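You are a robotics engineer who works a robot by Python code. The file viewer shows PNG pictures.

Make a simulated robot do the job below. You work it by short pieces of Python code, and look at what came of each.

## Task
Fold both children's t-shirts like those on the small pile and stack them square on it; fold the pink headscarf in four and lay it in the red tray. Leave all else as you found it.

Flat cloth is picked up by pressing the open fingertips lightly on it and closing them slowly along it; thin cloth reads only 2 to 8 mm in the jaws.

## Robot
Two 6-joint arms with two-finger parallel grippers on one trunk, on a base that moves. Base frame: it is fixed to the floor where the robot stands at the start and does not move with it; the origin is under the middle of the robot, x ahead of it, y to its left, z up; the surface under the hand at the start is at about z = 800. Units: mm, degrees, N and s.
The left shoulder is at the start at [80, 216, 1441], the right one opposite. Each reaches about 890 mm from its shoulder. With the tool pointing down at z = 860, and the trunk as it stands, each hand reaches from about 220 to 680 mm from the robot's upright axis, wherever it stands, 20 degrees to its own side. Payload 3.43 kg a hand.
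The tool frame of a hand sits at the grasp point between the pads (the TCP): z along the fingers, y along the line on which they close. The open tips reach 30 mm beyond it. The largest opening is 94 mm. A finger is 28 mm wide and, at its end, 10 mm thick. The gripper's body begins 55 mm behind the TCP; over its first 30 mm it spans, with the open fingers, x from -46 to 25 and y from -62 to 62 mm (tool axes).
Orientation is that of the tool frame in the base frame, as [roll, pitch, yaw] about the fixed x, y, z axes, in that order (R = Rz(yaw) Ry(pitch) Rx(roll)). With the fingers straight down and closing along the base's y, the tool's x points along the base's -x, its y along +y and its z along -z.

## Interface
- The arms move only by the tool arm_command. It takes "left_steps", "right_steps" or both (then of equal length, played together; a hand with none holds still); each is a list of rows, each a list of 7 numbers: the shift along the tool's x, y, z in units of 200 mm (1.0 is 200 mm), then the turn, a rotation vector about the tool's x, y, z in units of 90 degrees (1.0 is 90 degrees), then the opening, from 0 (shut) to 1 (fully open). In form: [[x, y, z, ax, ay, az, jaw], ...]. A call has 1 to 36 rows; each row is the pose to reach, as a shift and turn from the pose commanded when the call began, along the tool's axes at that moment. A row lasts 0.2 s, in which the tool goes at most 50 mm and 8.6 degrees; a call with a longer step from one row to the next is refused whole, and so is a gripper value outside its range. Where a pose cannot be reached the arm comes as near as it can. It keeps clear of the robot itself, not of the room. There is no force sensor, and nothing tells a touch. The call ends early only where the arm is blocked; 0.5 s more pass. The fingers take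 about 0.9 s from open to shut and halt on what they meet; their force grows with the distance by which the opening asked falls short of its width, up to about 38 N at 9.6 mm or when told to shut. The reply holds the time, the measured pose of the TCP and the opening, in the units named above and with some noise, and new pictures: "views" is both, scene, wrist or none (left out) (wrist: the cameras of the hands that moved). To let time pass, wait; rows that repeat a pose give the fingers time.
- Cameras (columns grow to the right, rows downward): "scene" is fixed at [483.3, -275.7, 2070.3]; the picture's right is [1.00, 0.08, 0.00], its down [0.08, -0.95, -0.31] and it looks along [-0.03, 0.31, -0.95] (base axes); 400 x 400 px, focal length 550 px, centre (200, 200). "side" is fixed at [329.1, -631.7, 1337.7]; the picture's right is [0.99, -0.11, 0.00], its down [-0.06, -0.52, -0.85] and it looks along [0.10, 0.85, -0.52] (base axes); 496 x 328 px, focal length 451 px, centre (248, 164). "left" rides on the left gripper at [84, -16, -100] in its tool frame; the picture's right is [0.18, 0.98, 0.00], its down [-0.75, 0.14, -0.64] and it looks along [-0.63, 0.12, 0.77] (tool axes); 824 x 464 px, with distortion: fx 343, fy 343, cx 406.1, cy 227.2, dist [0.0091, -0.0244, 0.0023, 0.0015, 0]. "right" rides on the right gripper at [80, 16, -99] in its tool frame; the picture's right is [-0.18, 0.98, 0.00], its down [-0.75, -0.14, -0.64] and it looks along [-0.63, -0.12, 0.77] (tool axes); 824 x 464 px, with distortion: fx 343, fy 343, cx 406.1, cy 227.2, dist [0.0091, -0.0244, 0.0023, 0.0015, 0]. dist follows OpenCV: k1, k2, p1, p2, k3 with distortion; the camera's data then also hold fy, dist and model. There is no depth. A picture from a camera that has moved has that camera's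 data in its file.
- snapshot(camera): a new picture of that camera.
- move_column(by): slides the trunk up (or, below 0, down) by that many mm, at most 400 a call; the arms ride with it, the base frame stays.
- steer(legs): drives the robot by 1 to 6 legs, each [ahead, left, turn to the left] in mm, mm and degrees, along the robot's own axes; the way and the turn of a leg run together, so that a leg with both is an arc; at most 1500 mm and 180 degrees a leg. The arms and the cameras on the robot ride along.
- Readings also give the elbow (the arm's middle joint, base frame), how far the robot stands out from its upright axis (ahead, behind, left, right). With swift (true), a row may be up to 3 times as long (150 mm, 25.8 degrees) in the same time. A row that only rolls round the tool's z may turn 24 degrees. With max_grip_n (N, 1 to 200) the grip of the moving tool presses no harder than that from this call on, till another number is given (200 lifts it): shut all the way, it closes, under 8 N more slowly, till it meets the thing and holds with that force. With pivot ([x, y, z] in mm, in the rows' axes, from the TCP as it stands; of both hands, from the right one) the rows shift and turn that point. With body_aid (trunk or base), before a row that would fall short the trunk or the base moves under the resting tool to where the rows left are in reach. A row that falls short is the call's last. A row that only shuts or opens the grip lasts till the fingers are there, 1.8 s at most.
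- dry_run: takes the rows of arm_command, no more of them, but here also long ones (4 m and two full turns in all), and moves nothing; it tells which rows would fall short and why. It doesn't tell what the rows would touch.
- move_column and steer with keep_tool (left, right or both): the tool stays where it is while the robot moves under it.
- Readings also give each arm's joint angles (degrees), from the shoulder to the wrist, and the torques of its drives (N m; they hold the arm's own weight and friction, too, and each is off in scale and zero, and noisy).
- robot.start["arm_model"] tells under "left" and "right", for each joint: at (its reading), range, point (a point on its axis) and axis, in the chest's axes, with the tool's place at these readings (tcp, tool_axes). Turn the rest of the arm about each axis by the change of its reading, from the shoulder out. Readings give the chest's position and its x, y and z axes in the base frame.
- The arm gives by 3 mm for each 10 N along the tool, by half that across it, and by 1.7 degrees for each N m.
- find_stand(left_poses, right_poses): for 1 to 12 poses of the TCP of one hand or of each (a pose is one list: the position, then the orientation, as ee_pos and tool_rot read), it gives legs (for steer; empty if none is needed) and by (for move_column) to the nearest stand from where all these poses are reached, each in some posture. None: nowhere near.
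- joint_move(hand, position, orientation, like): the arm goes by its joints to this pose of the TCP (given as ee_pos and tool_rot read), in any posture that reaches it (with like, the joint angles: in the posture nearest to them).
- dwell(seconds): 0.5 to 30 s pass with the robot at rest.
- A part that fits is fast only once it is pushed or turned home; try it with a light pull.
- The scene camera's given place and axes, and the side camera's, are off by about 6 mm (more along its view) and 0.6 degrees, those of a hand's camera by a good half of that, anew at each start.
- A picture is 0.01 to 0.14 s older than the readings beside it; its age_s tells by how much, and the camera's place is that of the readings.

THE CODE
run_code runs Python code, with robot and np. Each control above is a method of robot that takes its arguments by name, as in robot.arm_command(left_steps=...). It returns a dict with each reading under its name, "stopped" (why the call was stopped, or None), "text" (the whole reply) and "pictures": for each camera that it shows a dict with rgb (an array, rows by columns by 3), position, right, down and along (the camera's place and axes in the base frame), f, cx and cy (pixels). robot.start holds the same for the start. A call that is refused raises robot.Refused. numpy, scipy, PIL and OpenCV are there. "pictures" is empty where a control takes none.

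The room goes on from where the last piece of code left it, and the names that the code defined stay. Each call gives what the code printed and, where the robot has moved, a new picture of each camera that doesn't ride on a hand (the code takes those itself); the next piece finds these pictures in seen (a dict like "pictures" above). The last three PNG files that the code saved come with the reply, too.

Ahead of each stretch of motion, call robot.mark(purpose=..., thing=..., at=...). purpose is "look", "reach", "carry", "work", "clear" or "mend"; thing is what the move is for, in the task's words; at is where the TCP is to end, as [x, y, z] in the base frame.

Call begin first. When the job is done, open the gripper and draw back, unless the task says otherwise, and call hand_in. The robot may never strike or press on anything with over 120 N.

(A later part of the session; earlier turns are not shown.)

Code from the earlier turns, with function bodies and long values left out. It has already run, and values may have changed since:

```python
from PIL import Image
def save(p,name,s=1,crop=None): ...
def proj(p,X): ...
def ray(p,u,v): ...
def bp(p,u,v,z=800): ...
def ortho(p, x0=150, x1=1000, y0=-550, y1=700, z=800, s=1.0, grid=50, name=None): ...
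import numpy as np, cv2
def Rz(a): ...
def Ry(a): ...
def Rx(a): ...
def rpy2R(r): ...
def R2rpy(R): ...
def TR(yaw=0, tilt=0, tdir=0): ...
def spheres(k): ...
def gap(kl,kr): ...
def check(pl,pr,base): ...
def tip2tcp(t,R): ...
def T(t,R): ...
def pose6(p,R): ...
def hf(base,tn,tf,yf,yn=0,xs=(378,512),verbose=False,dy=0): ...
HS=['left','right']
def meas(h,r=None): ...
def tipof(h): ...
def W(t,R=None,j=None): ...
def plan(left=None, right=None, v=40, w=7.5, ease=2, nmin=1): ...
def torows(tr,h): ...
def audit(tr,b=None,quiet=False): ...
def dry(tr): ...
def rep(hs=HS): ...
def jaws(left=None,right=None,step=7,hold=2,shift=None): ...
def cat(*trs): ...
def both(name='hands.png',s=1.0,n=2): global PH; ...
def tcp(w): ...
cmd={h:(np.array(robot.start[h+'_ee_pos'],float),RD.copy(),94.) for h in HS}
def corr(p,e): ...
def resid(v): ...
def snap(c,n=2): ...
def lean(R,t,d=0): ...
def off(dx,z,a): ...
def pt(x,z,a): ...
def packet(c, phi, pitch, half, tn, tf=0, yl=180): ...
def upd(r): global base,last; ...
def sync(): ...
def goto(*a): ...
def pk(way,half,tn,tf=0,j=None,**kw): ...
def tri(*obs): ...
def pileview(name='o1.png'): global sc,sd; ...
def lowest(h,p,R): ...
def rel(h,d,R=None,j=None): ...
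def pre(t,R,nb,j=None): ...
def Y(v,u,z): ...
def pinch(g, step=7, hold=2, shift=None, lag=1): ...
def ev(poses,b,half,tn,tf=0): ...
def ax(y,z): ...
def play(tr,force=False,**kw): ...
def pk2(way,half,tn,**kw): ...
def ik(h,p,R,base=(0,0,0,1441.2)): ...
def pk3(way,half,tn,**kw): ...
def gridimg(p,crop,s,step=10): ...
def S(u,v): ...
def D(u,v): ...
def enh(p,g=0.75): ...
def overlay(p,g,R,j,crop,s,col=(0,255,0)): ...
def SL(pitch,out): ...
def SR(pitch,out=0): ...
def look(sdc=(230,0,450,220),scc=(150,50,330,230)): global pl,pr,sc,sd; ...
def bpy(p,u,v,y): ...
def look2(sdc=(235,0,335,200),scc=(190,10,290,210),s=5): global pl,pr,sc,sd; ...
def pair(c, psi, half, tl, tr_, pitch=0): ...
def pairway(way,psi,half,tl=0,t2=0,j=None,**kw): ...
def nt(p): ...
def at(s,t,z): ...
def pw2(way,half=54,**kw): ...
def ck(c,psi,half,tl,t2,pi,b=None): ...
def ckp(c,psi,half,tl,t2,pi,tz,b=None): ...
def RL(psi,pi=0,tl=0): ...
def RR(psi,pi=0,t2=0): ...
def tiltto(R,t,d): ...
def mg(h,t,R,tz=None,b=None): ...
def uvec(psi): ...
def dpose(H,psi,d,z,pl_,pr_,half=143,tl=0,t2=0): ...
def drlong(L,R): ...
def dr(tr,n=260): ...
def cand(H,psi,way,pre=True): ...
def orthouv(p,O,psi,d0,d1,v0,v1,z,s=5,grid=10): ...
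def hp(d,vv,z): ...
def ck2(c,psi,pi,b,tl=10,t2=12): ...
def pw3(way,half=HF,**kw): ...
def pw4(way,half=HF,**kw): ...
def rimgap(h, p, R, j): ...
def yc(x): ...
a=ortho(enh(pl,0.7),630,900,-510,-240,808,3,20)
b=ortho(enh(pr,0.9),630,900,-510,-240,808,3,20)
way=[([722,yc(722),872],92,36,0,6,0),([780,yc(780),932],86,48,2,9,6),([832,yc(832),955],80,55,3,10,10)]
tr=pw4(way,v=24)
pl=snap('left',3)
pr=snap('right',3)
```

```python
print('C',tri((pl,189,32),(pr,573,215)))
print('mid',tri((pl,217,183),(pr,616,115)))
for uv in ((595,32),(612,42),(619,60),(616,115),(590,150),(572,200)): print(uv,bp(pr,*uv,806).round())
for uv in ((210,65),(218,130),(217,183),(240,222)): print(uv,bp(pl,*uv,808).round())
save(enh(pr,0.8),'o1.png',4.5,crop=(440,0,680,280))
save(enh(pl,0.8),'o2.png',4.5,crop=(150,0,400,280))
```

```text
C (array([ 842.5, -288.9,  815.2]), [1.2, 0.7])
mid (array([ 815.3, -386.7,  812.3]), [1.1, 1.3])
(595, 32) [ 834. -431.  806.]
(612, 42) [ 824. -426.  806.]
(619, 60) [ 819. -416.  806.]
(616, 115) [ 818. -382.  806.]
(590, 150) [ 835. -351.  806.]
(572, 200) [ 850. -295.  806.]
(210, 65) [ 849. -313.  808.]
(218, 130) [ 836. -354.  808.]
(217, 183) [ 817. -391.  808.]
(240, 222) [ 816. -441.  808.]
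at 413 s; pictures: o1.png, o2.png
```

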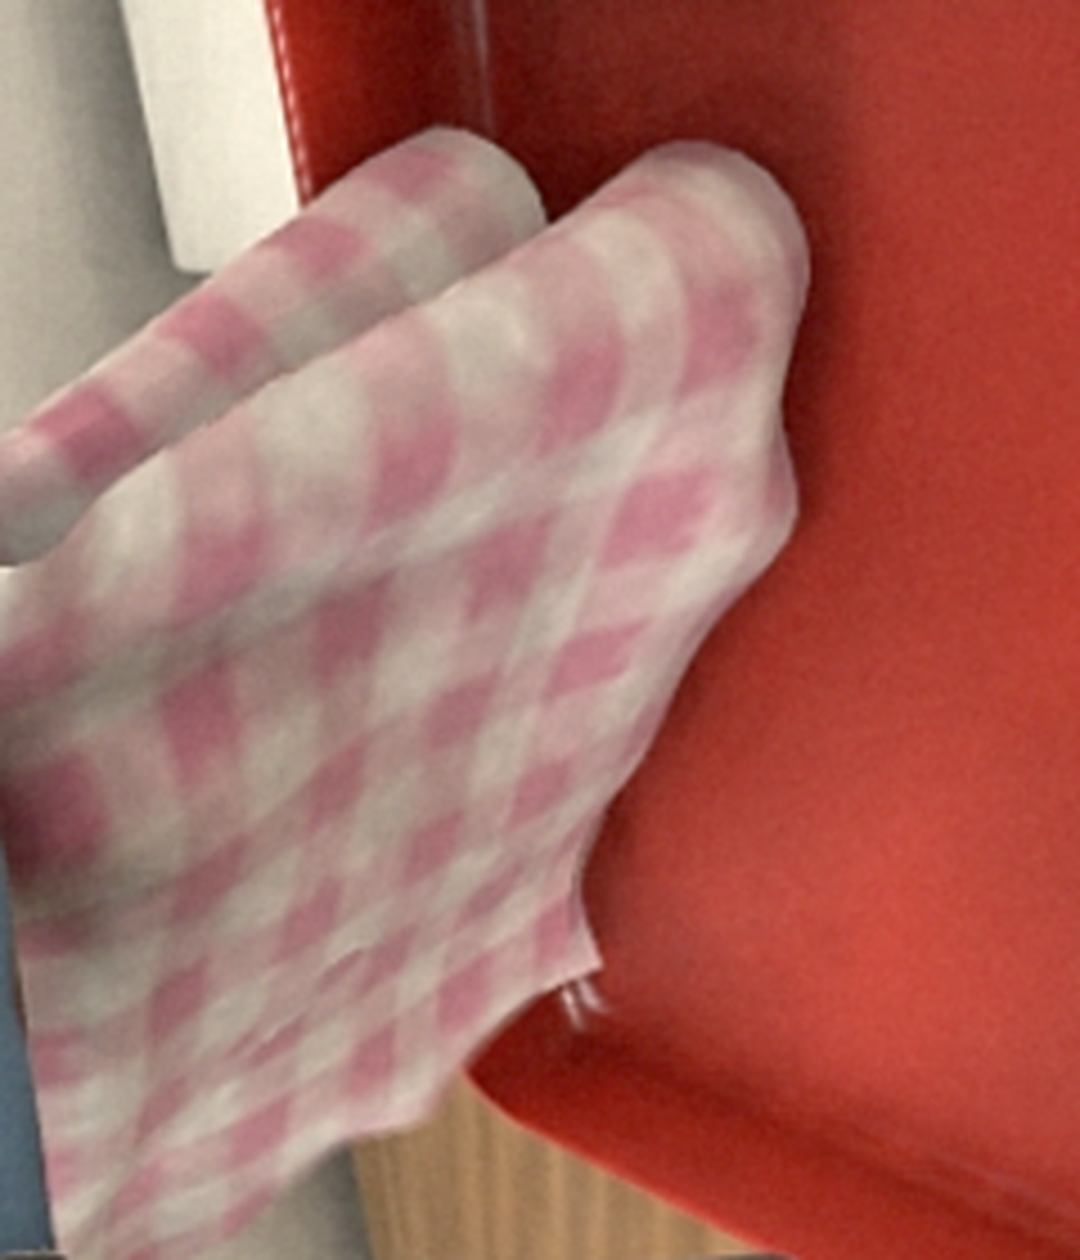

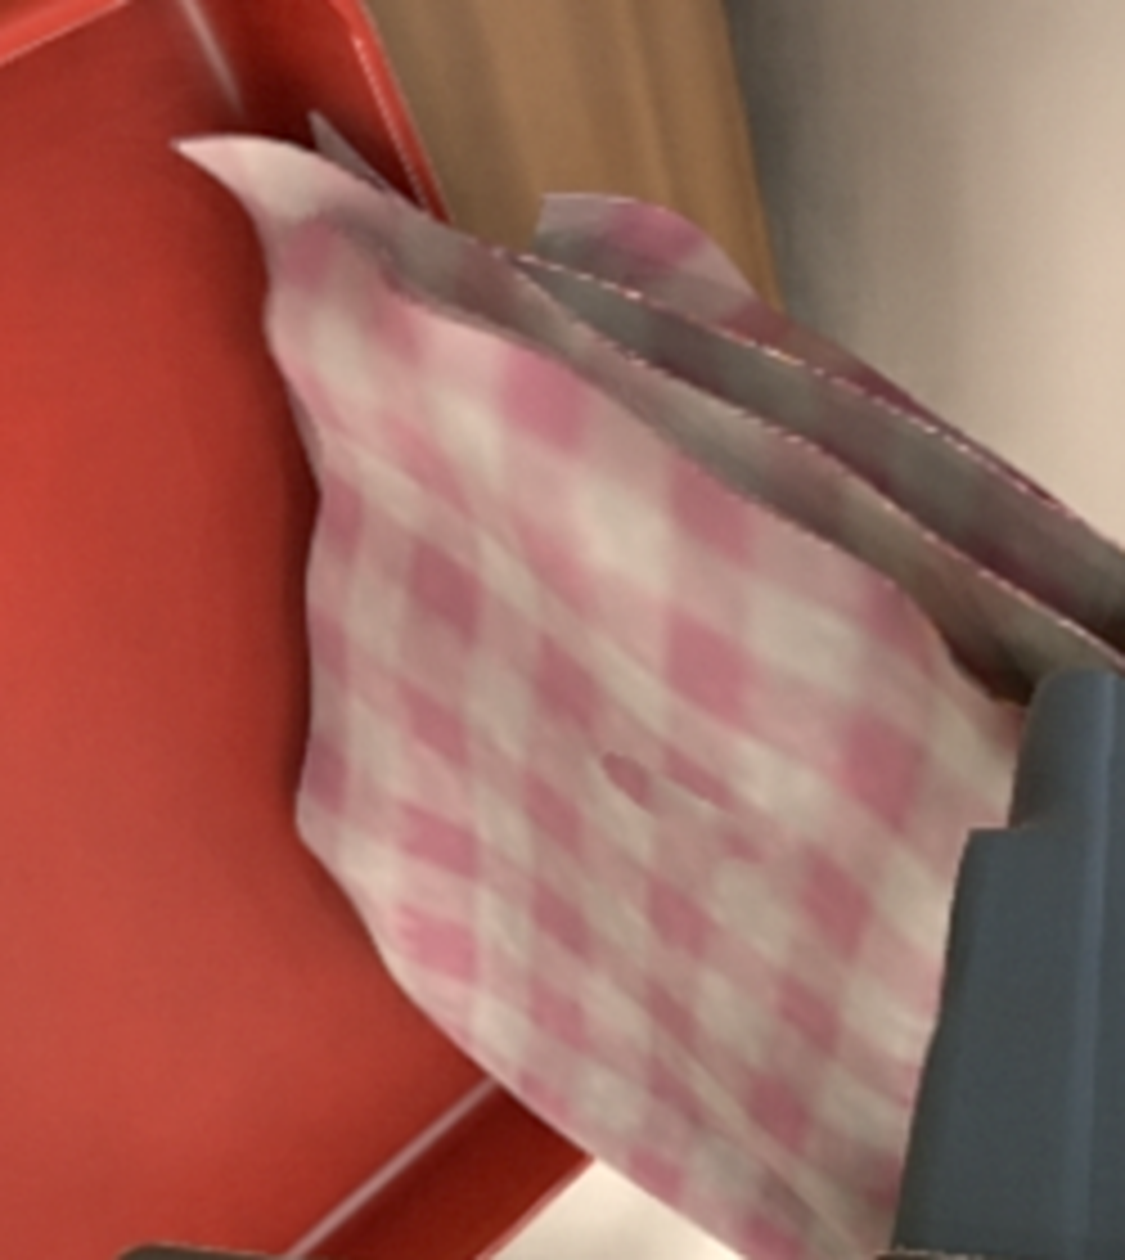

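```python
robot.mark(purpose='carry',thing='pink headscarf',at=[685,-376,858])
way=[([822,yc(822),942],81,53,1,10,8),([785,yc(785),905],85,46,-2,11,0),([744,yc(744),865],90,38,-2,12,-7),([713,yc(713),842],92,32,-3,12,-10),([700,yc(700),832],93,28,-3,12,-10)]
tr=pw4(way,v=20);audit(tr);print(dr(tr,400))
for h in HS: print(h,[rimgap(h,*r_) for r_ in tr[h][-3:]])
```

```text
rows 12 margins L,R,gap [21. 25. 31.] at [ 0  0 10]
every row is in reach
left [(18.6, 831.5, [630.0, -182.0, 887.0]), (16.2, 824.0, [620.0, -183.0, 883.0]), (10.2, 820.2, [615.0, -184.0, 882.0])]
right [(30.6, 838.5, [621.0, -479.0, 932.0]), (19.7, 831.2, [616.0, -480.0, 929.0]), (14.1, 827.3, [615.0, -481.0, 927.0])]
at 413 s; pictures: scene, side
```

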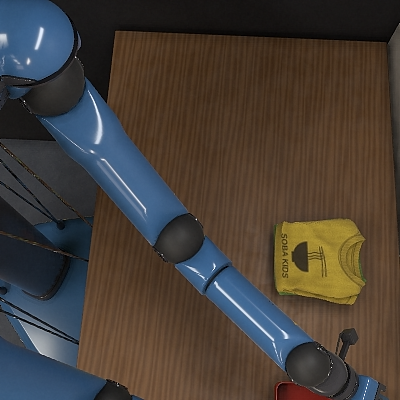

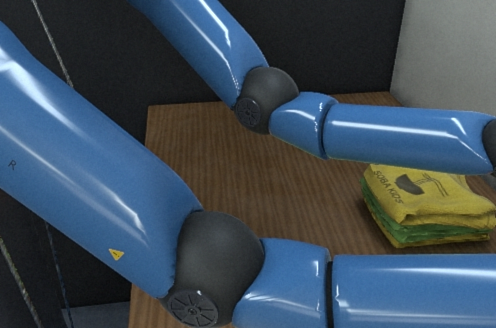

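```python
play(tr)
pl=snap('left',3);pr=snap('right',3)
save(np.vstack([enh(pl,0.7)['rgb'],enh(pr,0.9)['rgb']]),'o2.png',1.5)
a=ortho(enh(pl,0.7),630,900,-510,-240,808,3,20);b=ortho(enh(pr,0.9),630,900,-510,-240,808,3,20)
Image.fromarray(np.hstack([a,b])).save('o3.png')
```

```text
left tip [ 695.7 -312.5  827.9] err [-0.9  0.3 -0.7] rot 0.4 open 2.7 tq [0.16, 19.21, -0.58, 7.25, -0.41, 0.46, -0.05]
right tip [ 702.9 -438.8  834.5] err [-0.3  0.9 -0.8] rot 0.2 open 1.8 tq [0.56, 14.15, 0.26, 6.12, -0.4, 0.75, -0.05]
t 416.2 base (60.5, -34.2, -18.3, 1303.2)
at 416 s; pictures: scene, side, o2.png, o3.png
```

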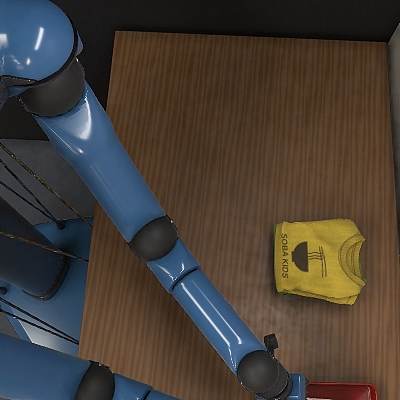

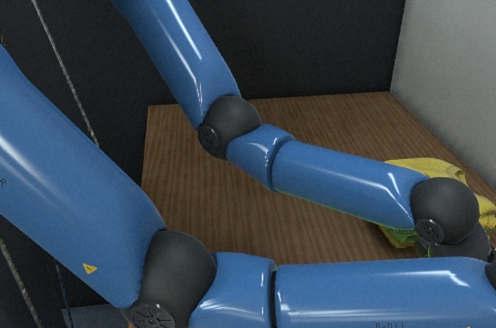

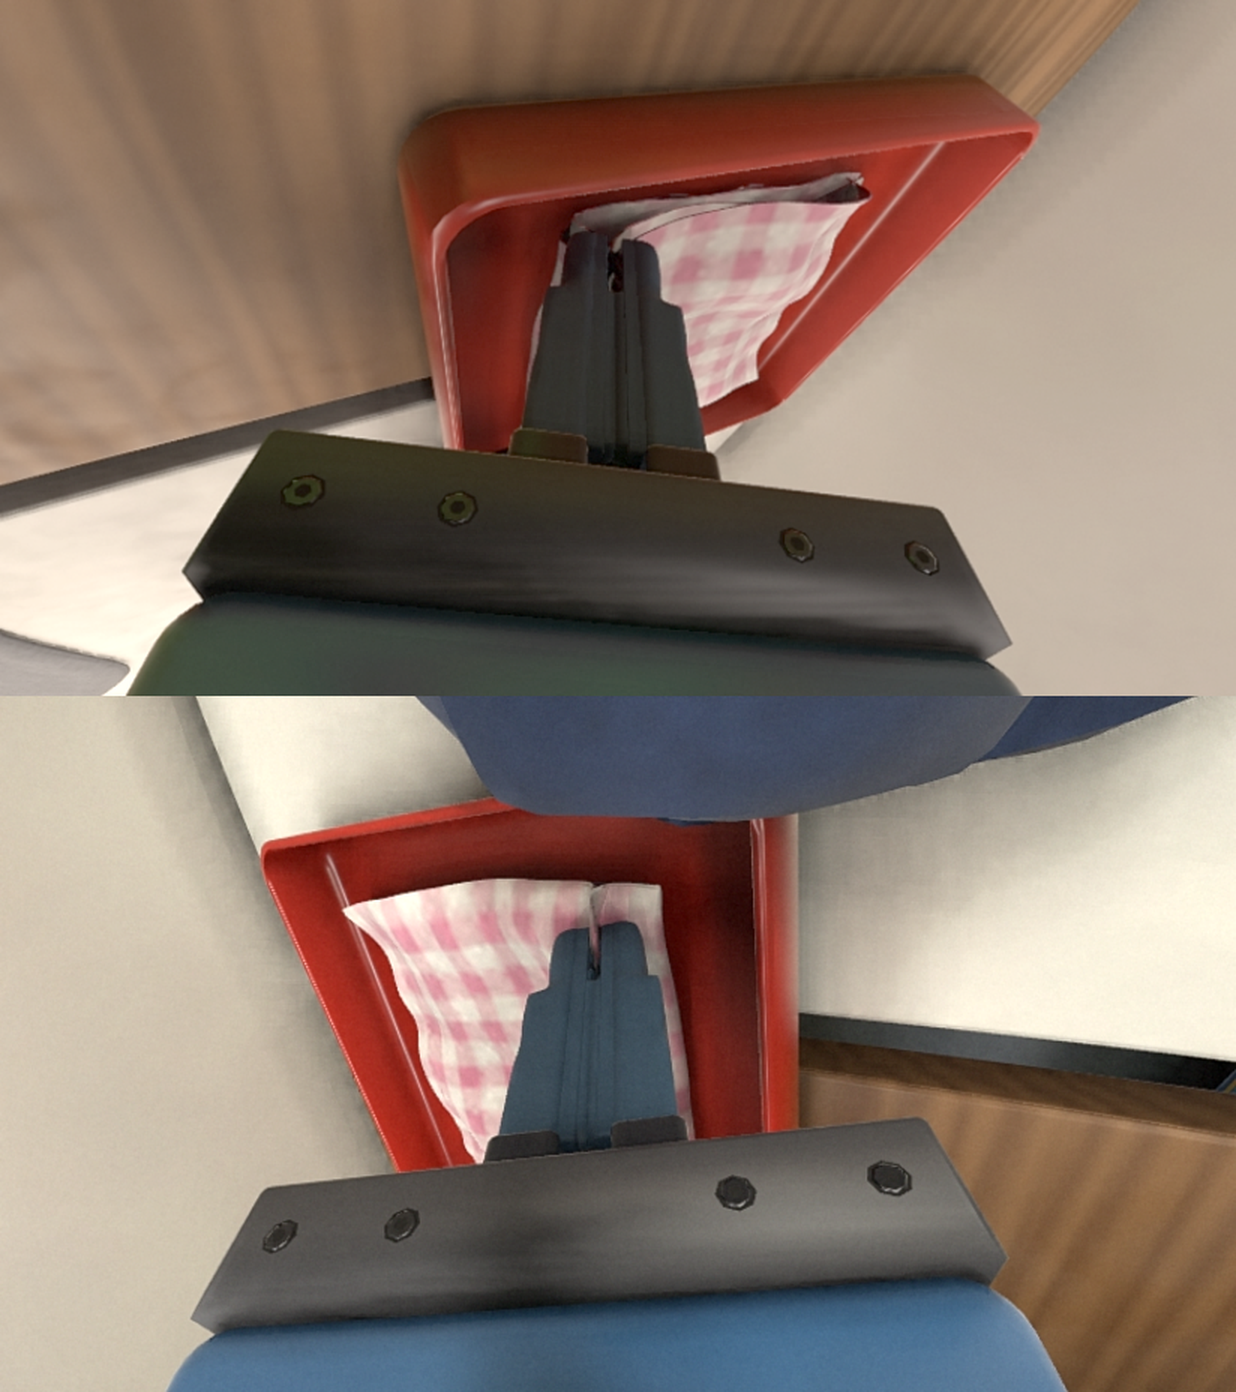

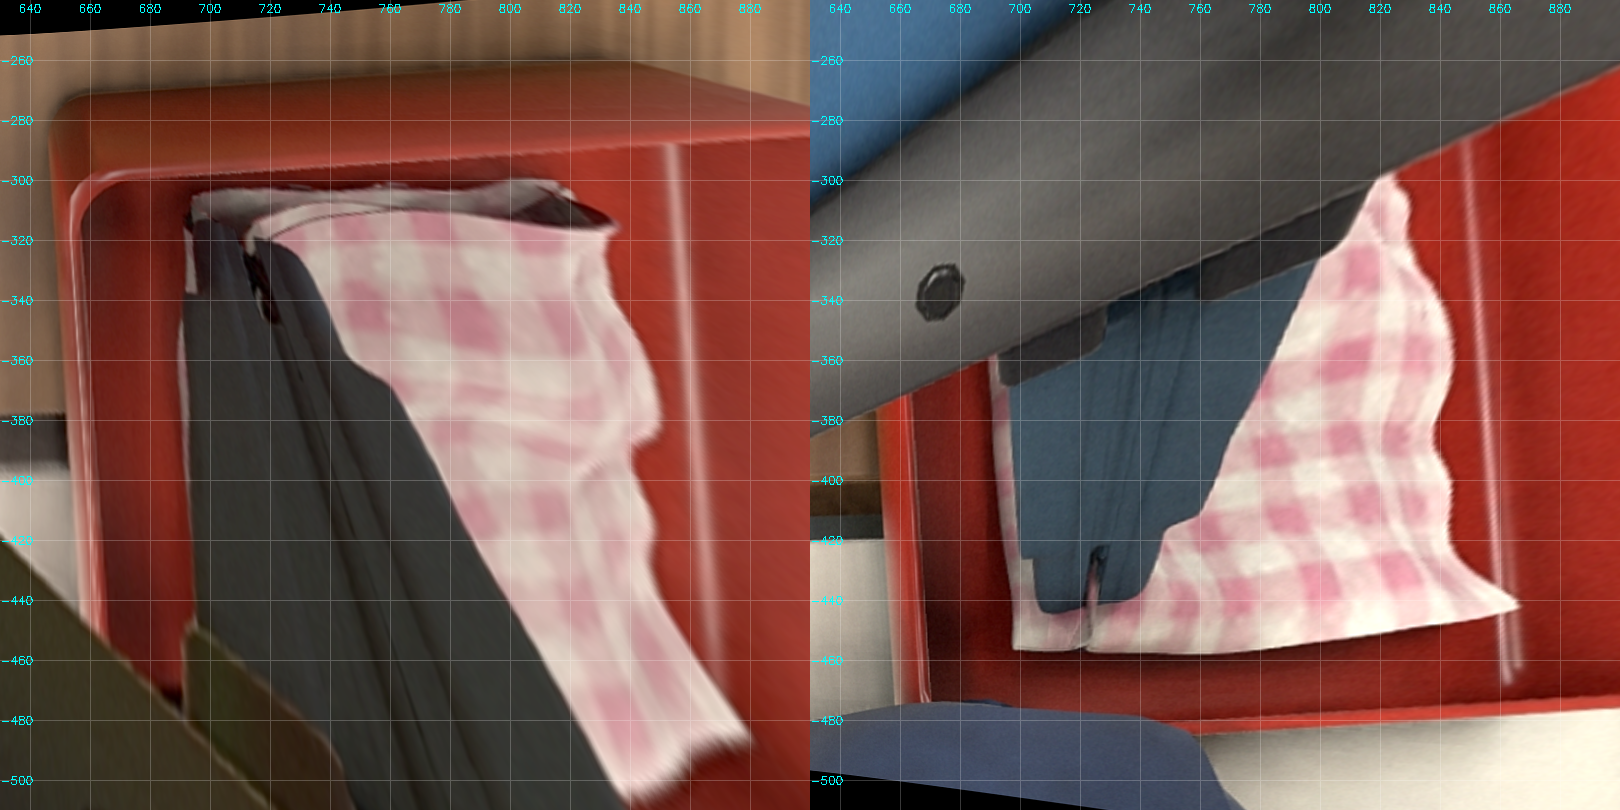

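```python
tr=pw4([([691,yc(691),830],93,21,-3,12,-10)],v=6);audit(tr);print(dr(tr,300))
for h in HS: print(h,[rimgap(h,*r_) for r_ in tr[h]])
```

```text
rows 3 margins L,R,gap [25. 32. 32.] at [2 2 0]
every row is in reach
left [(9.0, 820.0, [615.0, -184.0, 883.0]), (6.4, 819.5, [614.0, -184.0, 887.0]), (5.1, 819.3, [614.0, -183.0, 888.0])]
right [(12.8, 827.1, [615.0, -481.0, 930.0]), (9.9, 826.6, [616.0, -480.0, 934.0]), (8.3, 826.4, [617.0, -480.0, 936.0])]
at 416 s; pictures: scene, side
```

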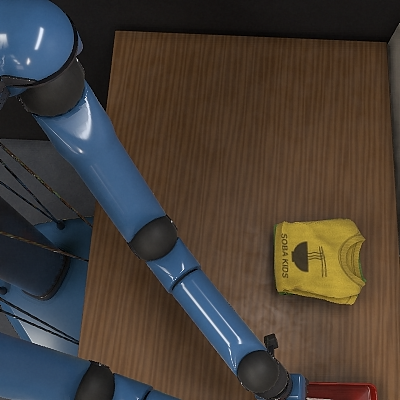

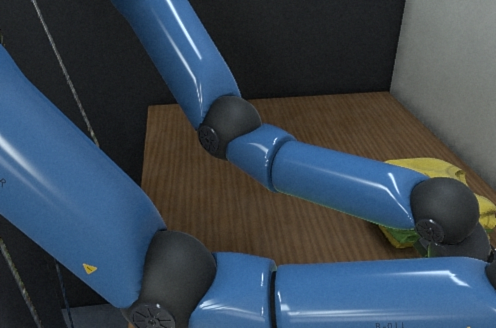

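```python
robot.mark(purpose='clear',thing='pink headscarf',at=[660,-376,960])
rows={}
for h in HS:
    p0,R0,j0=cmd[h]; a=-R0[:,2]; y=R0[:,1]*np.sign(R0[0,1])
    rows[h]=[(p0,R0,9),(p0+y*4+a*2,R0,18),(p0+y*7+a*10,R0,24),(p0+y*8+a*22,R0,28),(p0+y*9+a*38,R0,32),(p0+y*12+a*58,R0,40),(p0+y*20+a*82,R0,54),(p0+y*30+a*104,R0,70)]
    print(h,[rimgap(h,*r_)[0] for r_ in rows[h]])
audit(rows);play(rows)
pl=snap('left',3);pr=snap('right',3)
save(np.vstack([enh(pl,0.7)['rgb'],enh(pr,0.9)['rgb']]),'o2.png',1.5)
a=ortho(enh(pl,0.7),630,900,-510,-240,810,3,20);b=ortho(enh(pr,0.9),630,900,-510,-240,810,3,20)
Image.fromarray(np.hstack([a,b])).save('o3.png')
```

```text
left [5.7, 5.5, 6.4, 9.3, 13.1, 26.9, 48.2, 69.0]
right [9.6, 9.4, 10.4, 16.3, 19.3, 34.4, 55.9, 76.8]
rows 8 margins L,R,gap [27. 25. 32.] at [7 7 0]
left tip [ 673.9 -286.8  931. ] err [-0.1  0.1 -0.2] rot 0.3 open 69.6 tq [-0.21, 18.22, -0.65, 7.11, -0.25, 0.62, -0.03]
right tip [ 680.6 -416.9  938.6] err [ 0.1  0.4 -0.1] rot 0.2 open 70.5 tq [0.18, 13.83, -0.16, 5.75, -0.08, 0.83, -0.09]
t 423.3 base (60.5, -34.5, -18.3, 1303.1)
at 423 s; pictures: scene, side, o2.png, o3.png
```

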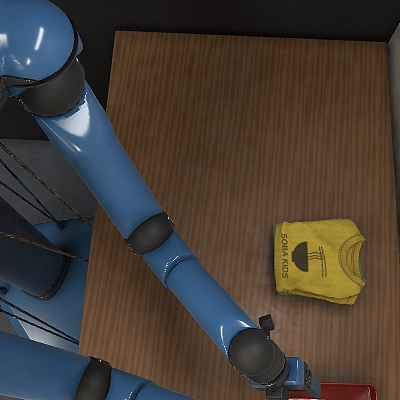

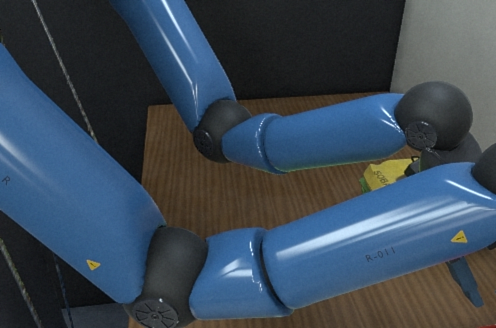

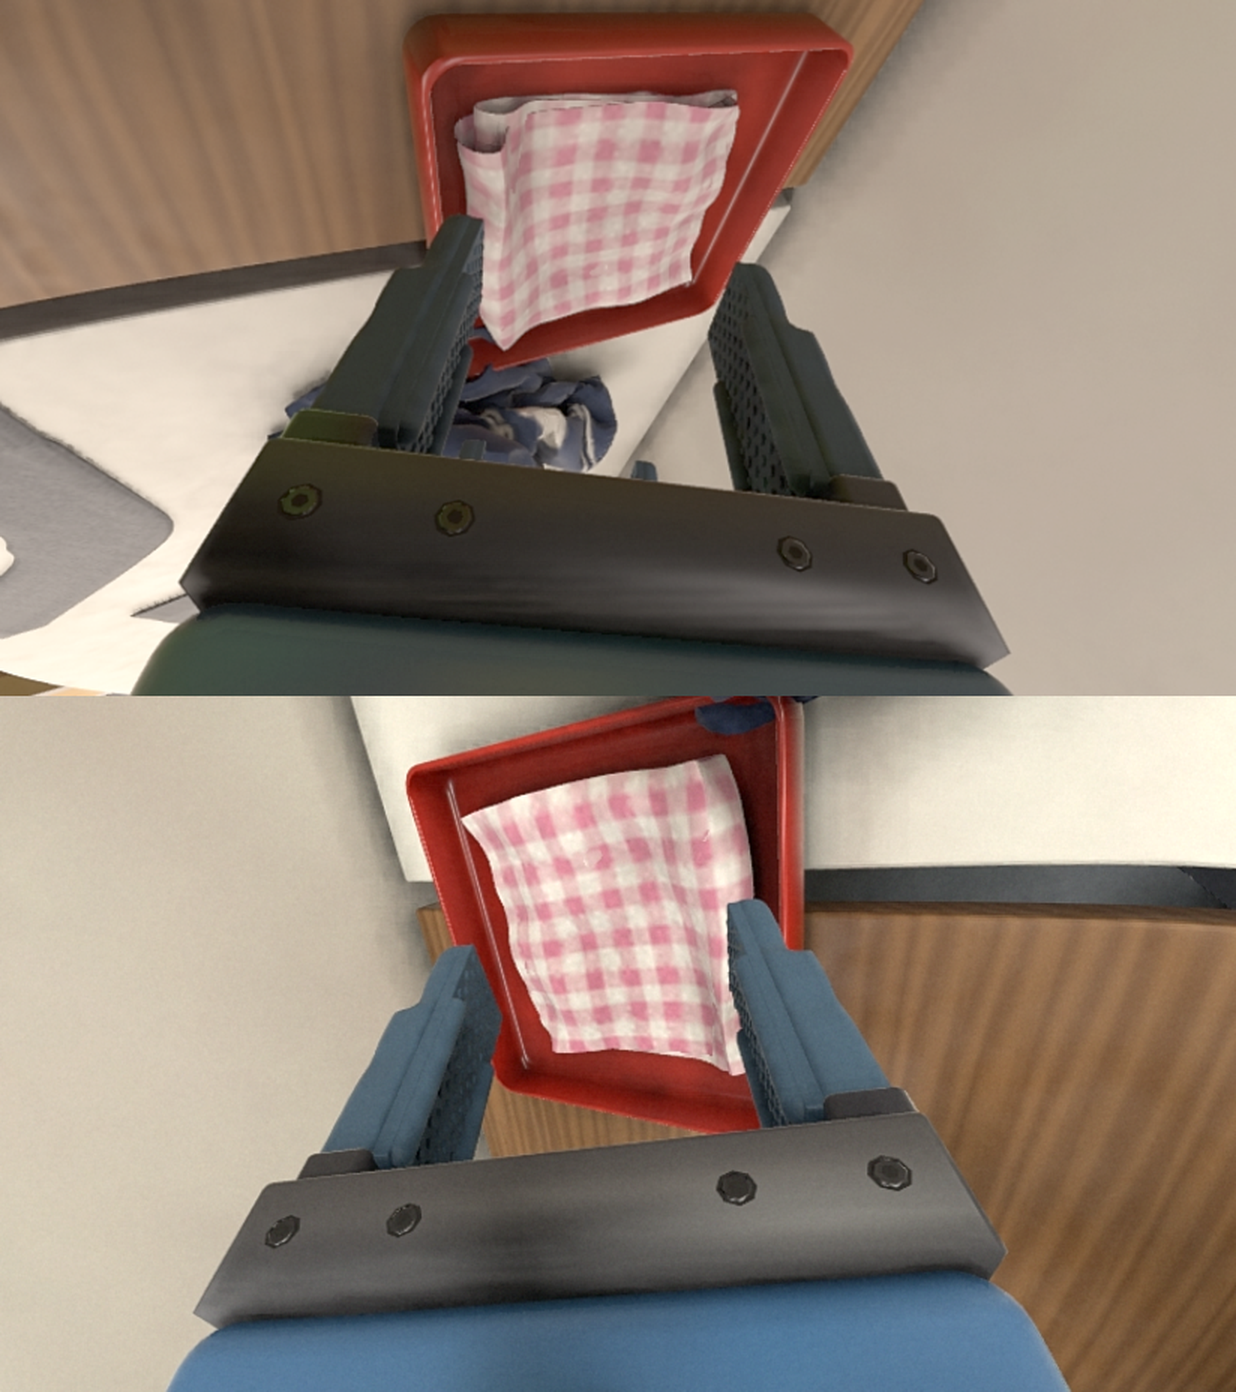

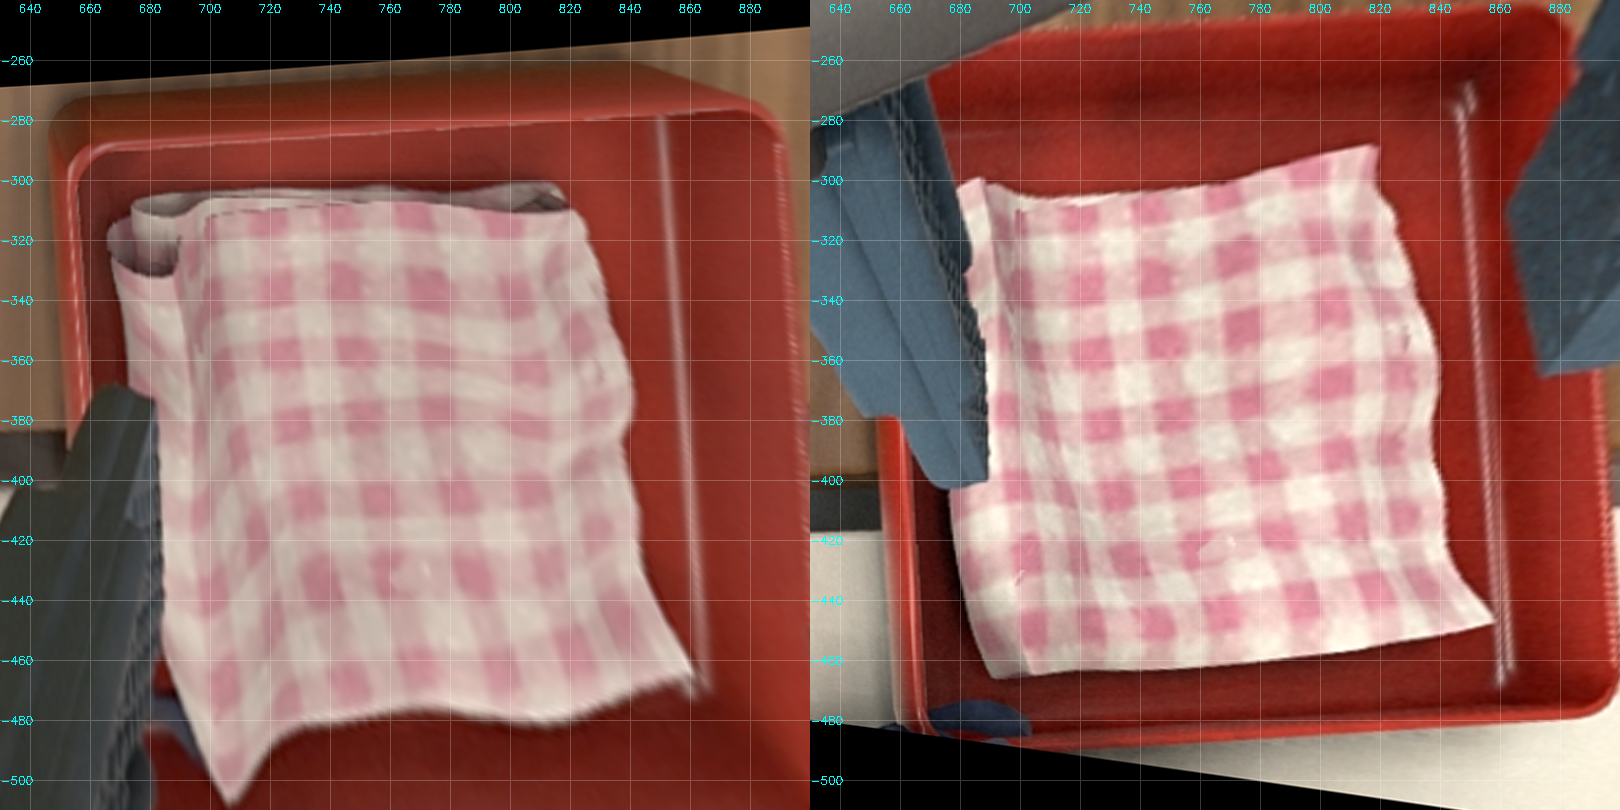

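```python
Image.fromarray(gridimg(enh(pl,0.8),(280,40,520,250),6,10)).save('o1.png')
Image.fromarray(gridimg(enh(pr,1.0),(290,20,530,270),5,10)).save('o2.png')
print('M',tri((pl,336,232.5),(pr,466,43)),tri((pl,336,232.5),(pr,483,39)))
print('E',tri((pl,461,188),(pr,308,82)))
print('B',tri((pl,491,70),(pr,369,237)))
print('poke',tri((pl,397,181),(pr,398,106)))
```

```text
M (array([ 692.9, -464.8,  835.4]), [0.8, 1.4]) (array([ 688.2, -465.5,  833.6]), [6.1, 10.2])
E (array([ 844.5, -447.7,  823.5]), [1.1, 1.5])
B (array([ 804.4, -299.8,  825.5]), [0.2, 0.2])
poke (array([ 759. , -425. ,  816.2]), [0.9, 1.1])
at 423 s; pictures: o1.png, o2.png
```

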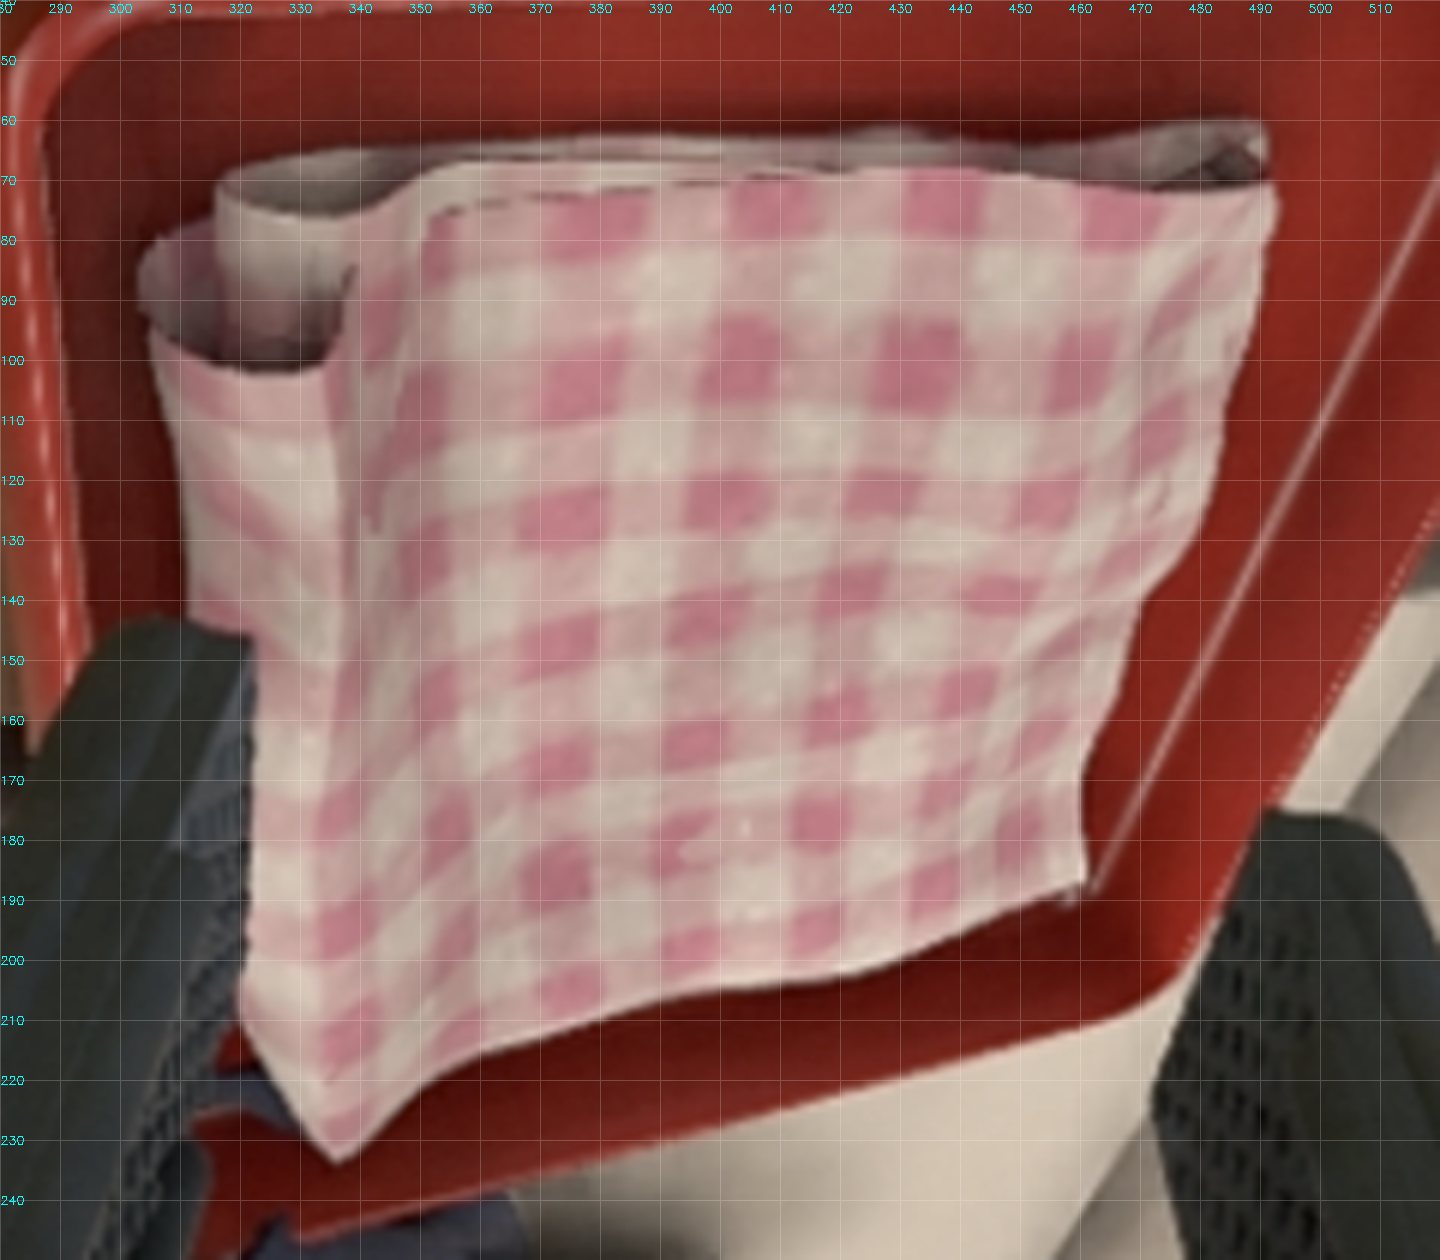

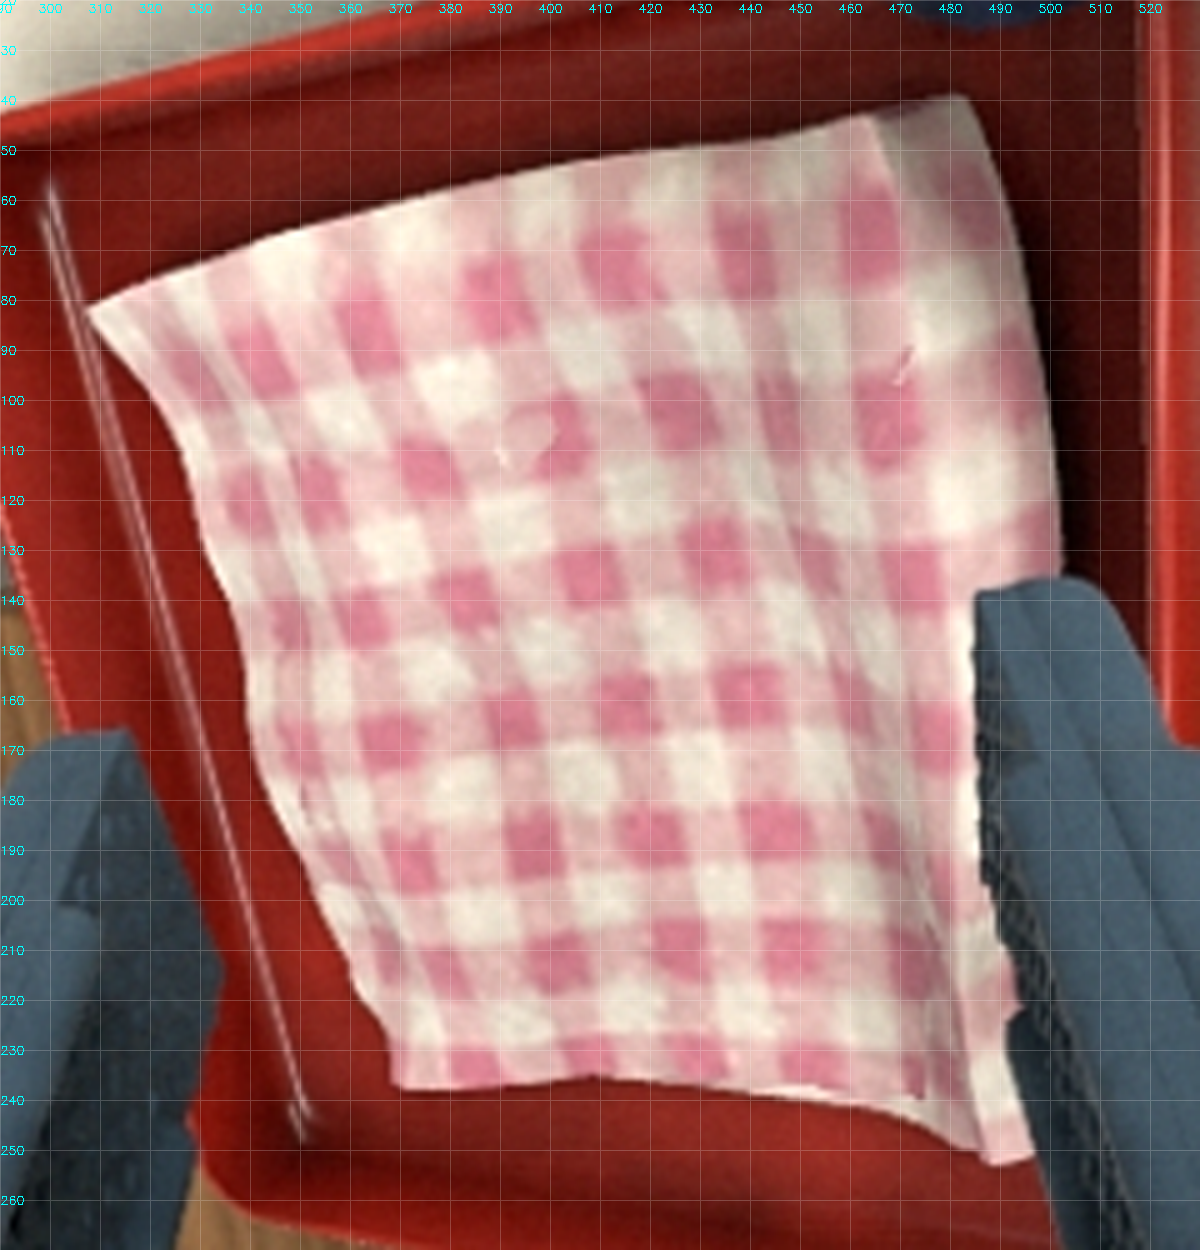

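```python
L=[W([545,-215,985],RL(85,34,8),94)];R=[W([525,-400,985],RR(85,34,0),94)]
tr=plan(left=L,right=R,v=32);audit(tr);print(dr(tr,400))
robot.mark(purpose='clear',thing='pink headscarf',at=[518,-305,1010])
play(tr);print(last['left_elbow'],last['right_elbow'])
sd=snap('side',3);sc=snap('scene',3);pl=snap('left',3);pr=snap('right',3)
save(np.vstack([enh(pl,0.7)['rgb'],enh(pr,0.9)['rgb']]),'o2.png',1.5)
s0=robot.start['pictures']['scene']
a=ortho(enh(s0,0.9),560,920,-330,160,850,2.2,20);b=ortho(enh(sc,0.9),560,920,-330,160,885,2.2,20)
Image.fromarray(np.hstack([a,b])).save('o3.png')
save(np.hstack([enh(s0)['rgb'],enh(sc)['rgb']]),'o1.png',2)
```

```text
rows 8 margins L,R,gap [ 8.  8. 39.] at [7 7 0]
every row is in reach
left tip [ 544.6 -215.   984.6] err [-0.3 -0.1 -0.3] rot 0.4 open 93.9 tq [-0.48, 13.54, -0.51, 5.38, -0.32, 0.7, -0.04]
right tip [ 524.9 -399.6  985.5] err [0.  0.3 0.5] rot 0.3 open 93.9 tq [-0.32, 8.97, -0.06, 4.73, -0.02, 0.75, -0.1]
t 425.4 base (60.4, -34.2, -18.3, 1303.2)
[283.0, 28.0, 968.0] [180.0, -306.0, 959.0]
at 425 s; pictures: scene, side, o2.png, o3.png, o1.png
```

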